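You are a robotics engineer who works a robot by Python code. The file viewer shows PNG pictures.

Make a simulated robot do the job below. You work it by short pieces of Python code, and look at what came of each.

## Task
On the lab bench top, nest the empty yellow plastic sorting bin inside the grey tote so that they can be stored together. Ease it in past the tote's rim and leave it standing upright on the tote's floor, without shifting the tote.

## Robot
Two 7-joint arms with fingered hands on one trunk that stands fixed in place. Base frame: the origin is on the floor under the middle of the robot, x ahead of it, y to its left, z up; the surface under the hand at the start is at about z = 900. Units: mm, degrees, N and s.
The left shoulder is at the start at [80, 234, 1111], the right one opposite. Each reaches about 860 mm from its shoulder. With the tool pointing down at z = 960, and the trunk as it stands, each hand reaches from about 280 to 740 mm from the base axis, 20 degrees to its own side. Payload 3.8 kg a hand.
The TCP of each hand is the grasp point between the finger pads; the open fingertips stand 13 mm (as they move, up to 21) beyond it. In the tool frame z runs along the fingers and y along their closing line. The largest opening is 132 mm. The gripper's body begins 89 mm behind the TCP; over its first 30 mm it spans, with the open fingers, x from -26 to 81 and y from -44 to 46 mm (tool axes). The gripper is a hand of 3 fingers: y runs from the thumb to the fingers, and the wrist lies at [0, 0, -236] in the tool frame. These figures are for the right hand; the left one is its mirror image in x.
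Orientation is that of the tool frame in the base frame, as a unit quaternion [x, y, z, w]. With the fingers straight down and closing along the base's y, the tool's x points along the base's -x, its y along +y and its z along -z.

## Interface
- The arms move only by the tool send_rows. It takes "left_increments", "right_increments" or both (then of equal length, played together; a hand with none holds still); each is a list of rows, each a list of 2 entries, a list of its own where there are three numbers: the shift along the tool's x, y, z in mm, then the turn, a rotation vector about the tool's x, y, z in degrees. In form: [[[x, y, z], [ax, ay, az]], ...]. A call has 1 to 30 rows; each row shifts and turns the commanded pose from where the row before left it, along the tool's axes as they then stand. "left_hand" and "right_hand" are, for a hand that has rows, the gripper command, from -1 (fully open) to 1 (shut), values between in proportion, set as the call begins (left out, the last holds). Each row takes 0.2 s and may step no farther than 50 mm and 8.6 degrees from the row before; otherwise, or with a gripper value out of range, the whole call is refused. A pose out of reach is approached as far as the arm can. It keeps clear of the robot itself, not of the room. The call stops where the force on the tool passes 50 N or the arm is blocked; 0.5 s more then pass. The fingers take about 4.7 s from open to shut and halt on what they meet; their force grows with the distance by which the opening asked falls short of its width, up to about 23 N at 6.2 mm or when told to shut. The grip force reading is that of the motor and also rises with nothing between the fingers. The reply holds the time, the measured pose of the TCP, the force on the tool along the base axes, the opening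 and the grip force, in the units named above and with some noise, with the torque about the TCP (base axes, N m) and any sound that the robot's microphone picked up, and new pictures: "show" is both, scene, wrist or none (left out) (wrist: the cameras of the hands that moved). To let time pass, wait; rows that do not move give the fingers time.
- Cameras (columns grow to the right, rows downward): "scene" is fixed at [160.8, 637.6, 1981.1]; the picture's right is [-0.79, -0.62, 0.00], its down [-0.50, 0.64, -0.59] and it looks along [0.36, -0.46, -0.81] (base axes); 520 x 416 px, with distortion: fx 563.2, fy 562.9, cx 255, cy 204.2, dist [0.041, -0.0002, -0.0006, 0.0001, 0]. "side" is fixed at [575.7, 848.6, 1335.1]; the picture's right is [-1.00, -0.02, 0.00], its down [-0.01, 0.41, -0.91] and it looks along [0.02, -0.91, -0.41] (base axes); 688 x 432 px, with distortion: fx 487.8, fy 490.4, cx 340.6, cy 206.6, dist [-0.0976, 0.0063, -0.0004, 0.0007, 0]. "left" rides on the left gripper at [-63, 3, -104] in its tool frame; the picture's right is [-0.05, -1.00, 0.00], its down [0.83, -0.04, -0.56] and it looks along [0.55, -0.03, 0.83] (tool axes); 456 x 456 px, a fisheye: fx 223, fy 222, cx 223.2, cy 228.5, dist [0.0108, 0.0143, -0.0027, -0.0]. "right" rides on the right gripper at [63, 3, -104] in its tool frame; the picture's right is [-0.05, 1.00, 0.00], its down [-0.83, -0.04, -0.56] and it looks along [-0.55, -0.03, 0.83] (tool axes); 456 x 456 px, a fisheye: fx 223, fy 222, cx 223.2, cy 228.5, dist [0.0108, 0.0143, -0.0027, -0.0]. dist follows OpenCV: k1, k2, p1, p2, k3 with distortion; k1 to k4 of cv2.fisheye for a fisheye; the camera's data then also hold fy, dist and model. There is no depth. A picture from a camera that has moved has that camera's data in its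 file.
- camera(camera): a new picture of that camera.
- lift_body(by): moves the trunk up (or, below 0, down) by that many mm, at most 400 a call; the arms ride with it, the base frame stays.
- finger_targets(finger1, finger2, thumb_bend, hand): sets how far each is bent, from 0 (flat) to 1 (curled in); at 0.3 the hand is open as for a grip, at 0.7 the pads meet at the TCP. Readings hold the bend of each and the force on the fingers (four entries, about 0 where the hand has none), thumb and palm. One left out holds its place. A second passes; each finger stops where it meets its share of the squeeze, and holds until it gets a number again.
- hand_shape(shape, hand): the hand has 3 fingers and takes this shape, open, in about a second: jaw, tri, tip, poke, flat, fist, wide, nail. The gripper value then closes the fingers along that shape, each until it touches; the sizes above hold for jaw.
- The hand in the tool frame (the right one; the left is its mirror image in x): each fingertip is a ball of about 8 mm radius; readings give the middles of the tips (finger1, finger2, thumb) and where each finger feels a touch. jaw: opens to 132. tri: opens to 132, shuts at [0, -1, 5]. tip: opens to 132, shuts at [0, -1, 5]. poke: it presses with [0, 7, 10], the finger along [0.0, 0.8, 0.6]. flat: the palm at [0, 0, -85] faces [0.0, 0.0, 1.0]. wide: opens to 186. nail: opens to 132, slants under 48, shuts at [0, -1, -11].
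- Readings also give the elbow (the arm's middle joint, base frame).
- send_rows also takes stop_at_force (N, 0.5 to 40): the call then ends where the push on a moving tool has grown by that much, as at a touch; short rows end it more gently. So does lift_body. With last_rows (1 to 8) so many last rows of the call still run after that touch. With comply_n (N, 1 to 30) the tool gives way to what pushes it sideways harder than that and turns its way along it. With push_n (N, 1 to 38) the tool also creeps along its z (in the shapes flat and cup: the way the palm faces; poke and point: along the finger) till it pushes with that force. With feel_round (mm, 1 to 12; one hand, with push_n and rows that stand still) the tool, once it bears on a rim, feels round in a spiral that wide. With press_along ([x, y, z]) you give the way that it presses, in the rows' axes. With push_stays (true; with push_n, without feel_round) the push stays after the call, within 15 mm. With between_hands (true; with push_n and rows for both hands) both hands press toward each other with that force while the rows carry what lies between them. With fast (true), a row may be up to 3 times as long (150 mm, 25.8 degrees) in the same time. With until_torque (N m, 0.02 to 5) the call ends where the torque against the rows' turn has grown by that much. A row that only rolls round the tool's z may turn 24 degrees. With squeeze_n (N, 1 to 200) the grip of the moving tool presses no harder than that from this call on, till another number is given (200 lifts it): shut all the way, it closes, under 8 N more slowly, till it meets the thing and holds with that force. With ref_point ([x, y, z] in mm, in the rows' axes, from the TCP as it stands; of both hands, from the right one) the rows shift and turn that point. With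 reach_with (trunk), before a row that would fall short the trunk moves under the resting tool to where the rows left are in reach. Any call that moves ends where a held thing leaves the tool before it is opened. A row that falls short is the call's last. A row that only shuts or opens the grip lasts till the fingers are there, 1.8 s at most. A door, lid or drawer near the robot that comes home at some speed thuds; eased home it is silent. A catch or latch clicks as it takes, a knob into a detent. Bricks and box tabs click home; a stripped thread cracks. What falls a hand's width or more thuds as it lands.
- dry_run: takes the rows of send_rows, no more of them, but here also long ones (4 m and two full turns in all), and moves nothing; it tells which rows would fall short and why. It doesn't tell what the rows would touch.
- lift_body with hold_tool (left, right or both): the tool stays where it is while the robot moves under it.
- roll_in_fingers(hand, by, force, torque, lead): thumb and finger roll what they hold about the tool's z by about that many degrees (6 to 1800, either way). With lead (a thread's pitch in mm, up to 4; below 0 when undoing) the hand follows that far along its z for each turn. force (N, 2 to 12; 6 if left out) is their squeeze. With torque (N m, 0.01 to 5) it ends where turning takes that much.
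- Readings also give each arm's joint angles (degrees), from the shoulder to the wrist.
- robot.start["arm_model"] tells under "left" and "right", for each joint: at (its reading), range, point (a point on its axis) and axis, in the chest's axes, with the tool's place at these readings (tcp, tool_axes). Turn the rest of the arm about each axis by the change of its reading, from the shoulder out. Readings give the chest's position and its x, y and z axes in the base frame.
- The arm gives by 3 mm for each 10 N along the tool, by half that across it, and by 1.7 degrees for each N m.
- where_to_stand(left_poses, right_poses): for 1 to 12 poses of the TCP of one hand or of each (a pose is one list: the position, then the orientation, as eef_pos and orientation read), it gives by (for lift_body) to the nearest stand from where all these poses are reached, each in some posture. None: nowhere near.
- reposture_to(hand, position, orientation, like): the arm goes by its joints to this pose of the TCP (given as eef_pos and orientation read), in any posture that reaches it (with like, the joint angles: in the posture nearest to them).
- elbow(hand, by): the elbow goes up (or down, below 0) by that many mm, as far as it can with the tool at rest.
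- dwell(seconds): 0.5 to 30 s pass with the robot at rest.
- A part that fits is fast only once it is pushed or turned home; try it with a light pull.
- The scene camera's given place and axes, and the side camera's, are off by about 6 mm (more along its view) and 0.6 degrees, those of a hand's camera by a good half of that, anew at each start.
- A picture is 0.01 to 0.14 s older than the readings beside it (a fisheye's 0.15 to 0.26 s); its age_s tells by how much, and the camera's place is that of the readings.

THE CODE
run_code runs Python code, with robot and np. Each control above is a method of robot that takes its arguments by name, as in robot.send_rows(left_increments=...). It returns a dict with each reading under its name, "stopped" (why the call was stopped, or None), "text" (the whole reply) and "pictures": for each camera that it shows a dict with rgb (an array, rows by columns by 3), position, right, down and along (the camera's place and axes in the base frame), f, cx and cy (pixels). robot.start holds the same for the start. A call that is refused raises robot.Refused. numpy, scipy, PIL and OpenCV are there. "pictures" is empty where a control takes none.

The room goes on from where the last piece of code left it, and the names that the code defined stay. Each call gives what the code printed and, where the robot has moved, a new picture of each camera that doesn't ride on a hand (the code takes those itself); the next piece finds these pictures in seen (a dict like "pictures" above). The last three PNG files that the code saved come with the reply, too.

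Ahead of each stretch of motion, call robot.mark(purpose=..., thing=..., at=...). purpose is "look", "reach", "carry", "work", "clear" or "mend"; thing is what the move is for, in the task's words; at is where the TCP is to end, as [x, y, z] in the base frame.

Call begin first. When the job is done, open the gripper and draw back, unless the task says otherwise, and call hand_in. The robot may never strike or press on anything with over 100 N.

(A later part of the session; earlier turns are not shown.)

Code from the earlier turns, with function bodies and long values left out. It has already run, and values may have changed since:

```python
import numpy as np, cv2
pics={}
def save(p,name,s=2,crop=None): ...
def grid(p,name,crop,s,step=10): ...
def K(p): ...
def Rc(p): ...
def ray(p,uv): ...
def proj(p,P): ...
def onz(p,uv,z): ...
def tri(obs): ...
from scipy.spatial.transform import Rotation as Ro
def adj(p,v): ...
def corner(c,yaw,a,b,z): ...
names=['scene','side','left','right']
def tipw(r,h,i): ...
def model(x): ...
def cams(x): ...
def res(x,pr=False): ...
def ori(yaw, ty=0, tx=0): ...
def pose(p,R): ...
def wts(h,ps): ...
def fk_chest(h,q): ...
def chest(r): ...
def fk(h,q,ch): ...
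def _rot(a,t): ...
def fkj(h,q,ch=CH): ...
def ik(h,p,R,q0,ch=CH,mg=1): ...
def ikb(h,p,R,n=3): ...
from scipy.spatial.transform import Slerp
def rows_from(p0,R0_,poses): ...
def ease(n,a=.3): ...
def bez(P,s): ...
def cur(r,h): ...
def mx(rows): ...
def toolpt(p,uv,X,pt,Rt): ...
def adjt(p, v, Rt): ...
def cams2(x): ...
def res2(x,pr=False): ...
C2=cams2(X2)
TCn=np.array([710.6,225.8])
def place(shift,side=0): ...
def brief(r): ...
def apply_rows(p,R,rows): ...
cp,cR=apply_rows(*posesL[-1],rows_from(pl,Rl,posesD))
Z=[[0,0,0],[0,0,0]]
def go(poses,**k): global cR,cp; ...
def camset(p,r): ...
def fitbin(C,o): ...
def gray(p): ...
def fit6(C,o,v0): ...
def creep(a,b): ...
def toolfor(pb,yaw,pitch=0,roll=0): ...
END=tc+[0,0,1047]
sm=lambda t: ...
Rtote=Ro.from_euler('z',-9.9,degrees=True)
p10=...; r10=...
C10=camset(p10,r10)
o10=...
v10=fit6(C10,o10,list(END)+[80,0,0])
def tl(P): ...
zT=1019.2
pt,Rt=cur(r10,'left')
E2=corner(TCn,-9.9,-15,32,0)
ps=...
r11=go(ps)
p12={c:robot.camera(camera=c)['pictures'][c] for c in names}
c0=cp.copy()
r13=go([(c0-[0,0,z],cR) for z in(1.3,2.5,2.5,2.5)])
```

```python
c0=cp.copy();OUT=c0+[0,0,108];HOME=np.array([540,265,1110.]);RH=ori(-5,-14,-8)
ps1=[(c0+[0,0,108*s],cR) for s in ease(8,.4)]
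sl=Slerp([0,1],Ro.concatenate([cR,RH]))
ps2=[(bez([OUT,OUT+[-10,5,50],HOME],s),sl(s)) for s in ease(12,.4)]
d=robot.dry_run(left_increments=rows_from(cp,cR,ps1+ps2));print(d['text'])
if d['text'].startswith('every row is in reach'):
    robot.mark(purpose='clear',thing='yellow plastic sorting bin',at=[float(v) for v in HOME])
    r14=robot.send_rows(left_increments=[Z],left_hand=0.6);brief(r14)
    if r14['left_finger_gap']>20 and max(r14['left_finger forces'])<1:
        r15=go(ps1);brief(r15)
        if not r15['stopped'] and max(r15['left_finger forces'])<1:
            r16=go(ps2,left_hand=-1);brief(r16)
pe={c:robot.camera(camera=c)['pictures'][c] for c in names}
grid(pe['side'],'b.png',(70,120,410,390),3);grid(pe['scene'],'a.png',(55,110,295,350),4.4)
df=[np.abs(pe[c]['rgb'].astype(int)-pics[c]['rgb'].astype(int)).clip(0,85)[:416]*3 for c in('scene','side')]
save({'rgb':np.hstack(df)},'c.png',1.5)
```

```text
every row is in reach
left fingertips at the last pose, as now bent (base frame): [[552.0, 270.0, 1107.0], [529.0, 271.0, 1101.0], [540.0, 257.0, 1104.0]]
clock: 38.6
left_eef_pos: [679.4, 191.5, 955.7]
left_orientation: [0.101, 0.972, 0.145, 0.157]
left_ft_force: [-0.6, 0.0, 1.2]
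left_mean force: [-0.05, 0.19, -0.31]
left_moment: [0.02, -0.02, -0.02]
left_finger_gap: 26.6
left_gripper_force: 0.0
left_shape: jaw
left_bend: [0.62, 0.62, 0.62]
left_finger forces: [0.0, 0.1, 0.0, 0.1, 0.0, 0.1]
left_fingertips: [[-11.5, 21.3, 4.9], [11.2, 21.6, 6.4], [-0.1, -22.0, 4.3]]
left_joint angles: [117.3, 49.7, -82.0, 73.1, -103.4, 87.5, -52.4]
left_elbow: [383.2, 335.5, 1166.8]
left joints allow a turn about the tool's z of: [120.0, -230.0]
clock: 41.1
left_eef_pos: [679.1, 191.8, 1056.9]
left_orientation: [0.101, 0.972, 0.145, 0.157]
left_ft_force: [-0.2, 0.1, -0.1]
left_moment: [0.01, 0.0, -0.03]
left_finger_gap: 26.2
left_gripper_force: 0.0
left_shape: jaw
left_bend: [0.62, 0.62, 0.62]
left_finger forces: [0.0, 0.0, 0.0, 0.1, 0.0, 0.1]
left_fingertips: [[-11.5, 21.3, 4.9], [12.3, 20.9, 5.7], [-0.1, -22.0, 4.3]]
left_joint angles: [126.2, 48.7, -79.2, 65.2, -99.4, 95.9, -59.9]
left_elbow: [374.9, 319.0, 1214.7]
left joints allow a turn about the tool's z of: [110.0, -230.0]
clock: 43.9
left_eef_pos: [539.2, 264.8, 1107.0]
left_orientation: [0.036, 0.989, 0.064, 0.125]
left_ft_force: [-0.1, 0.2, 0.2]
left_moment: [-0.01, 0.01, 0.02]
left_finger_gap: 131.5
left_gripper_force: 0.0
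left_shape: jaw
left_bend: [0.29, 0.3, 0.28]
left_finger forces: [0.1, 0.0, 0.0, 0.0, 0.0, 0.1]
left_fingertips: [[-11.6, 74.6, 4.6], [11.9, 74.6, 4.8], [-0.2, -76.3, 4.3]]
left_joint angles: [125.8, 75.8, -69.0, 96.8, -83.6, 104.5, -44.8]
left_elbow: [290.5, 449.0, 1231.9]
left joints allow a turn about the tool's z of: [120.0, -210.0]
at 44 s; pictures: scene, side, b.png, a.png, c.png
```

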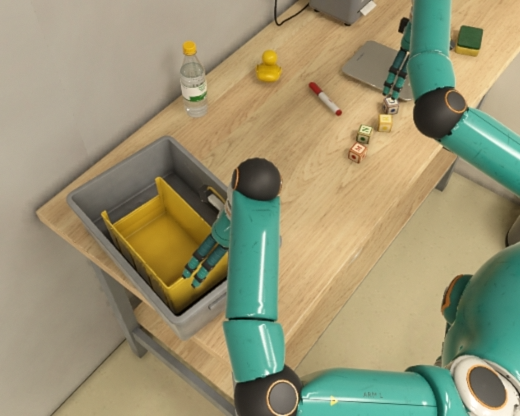

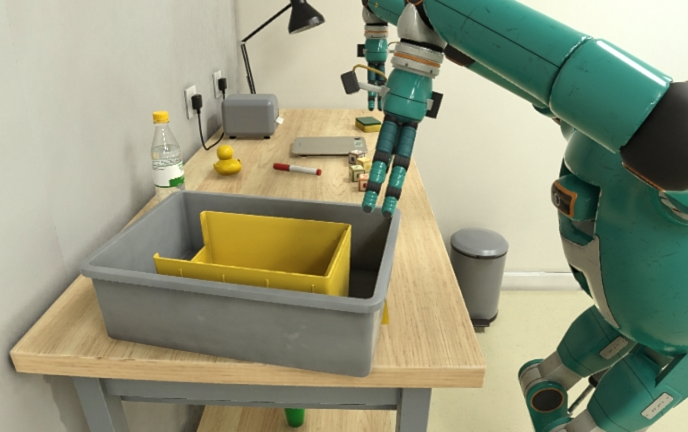

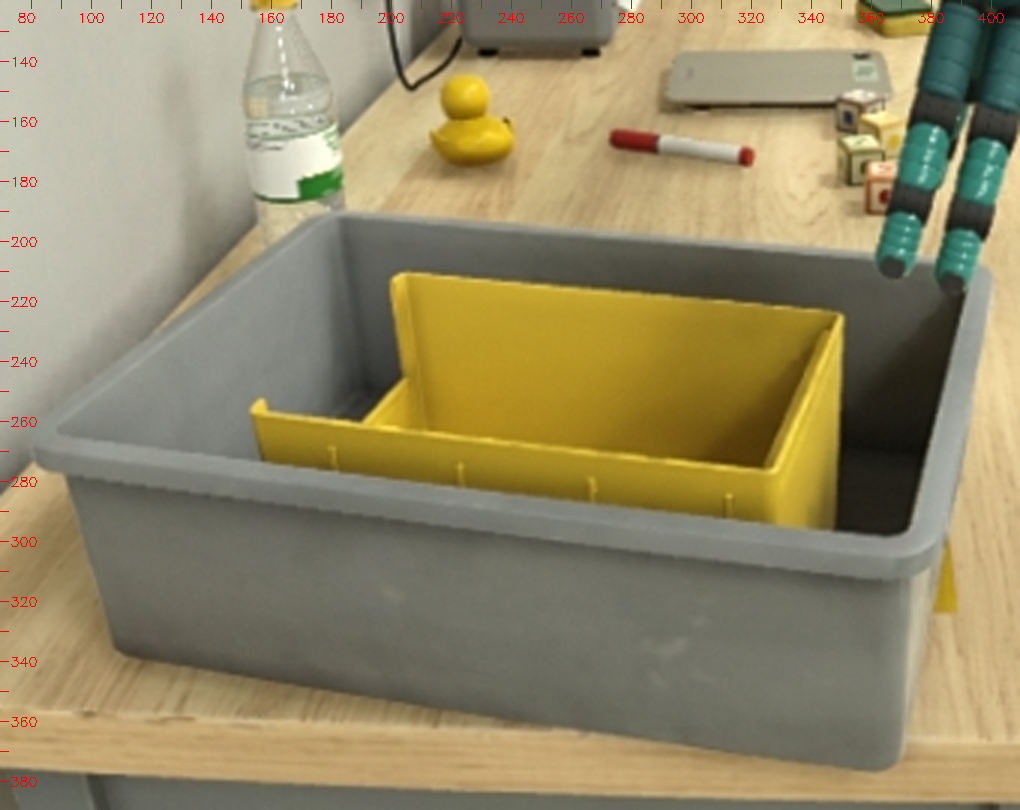

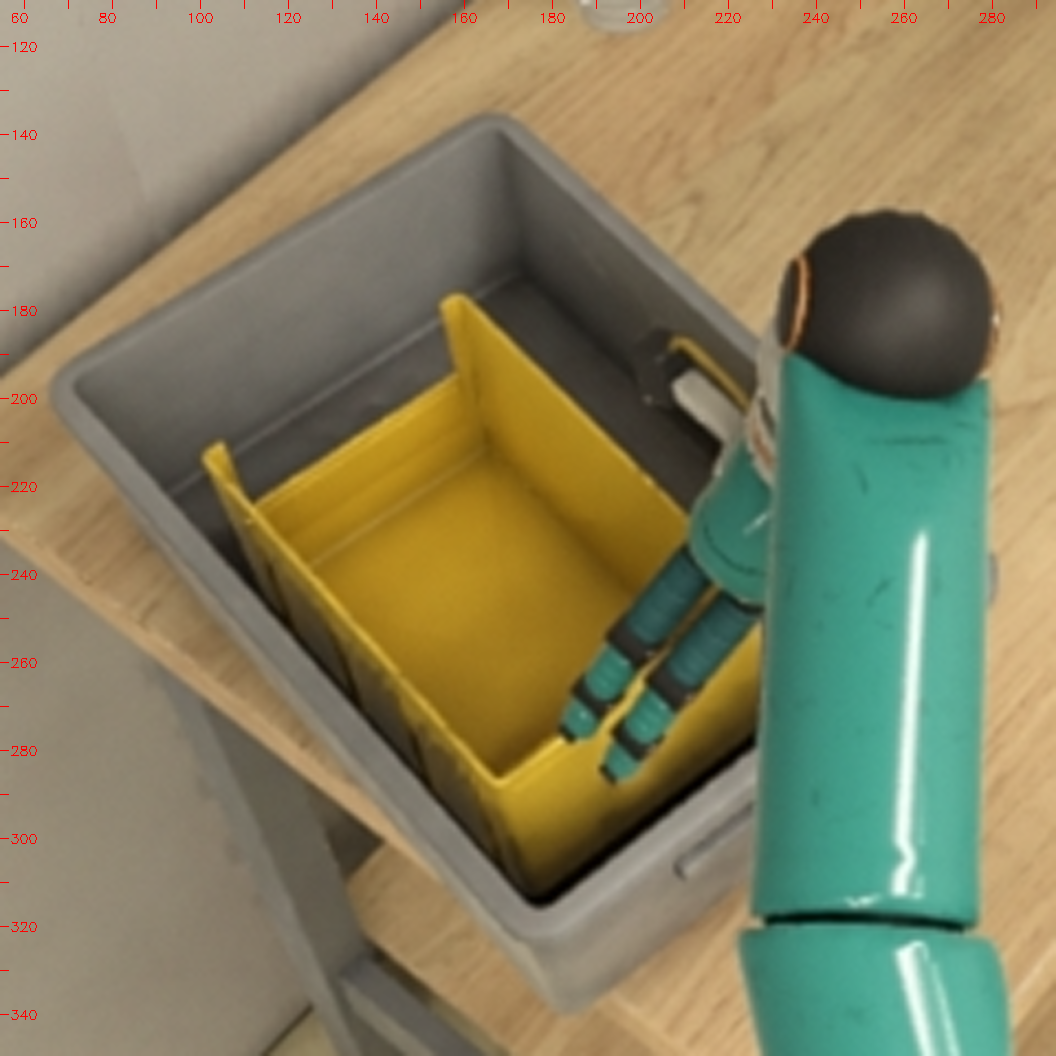

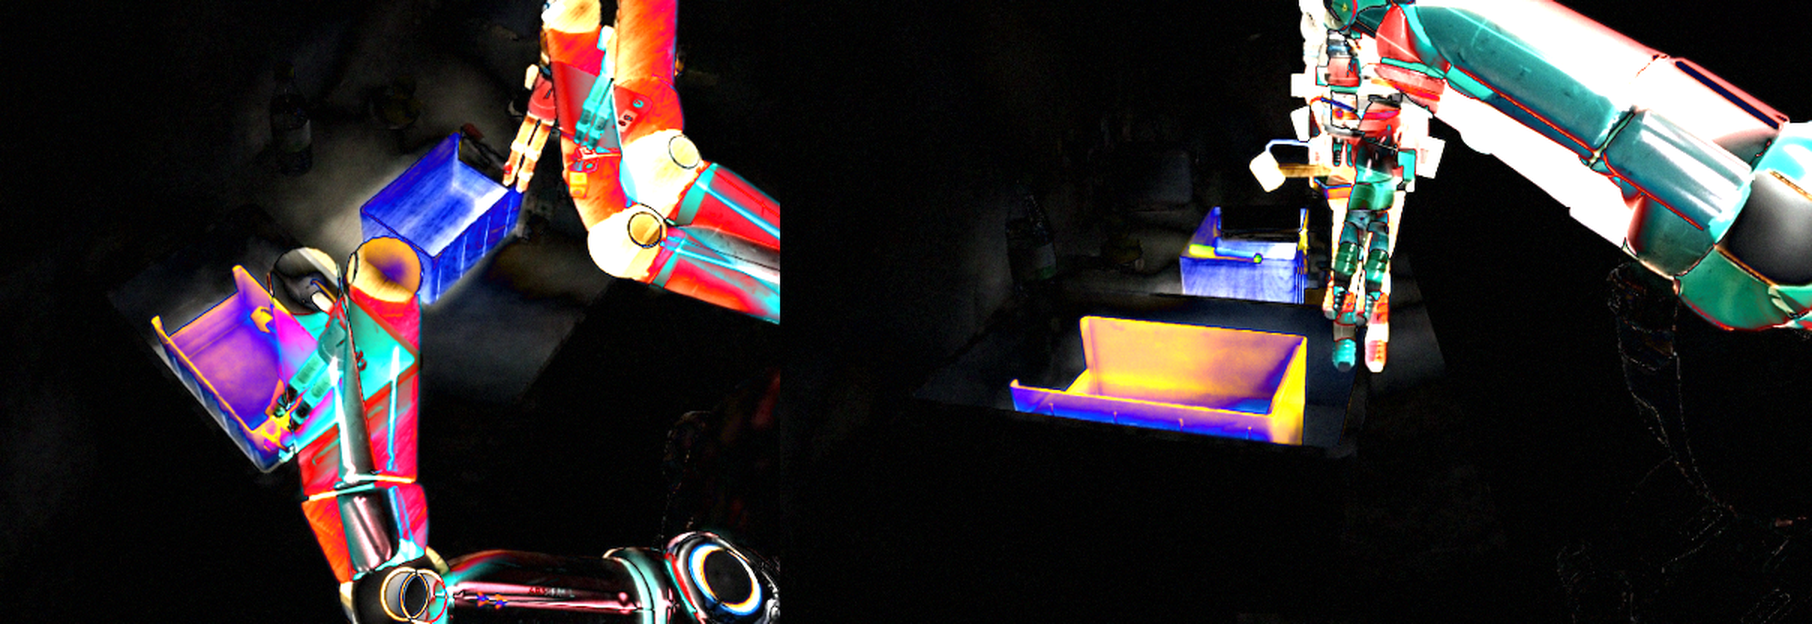

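Request:
hand_in()

```text
Handed in.
```

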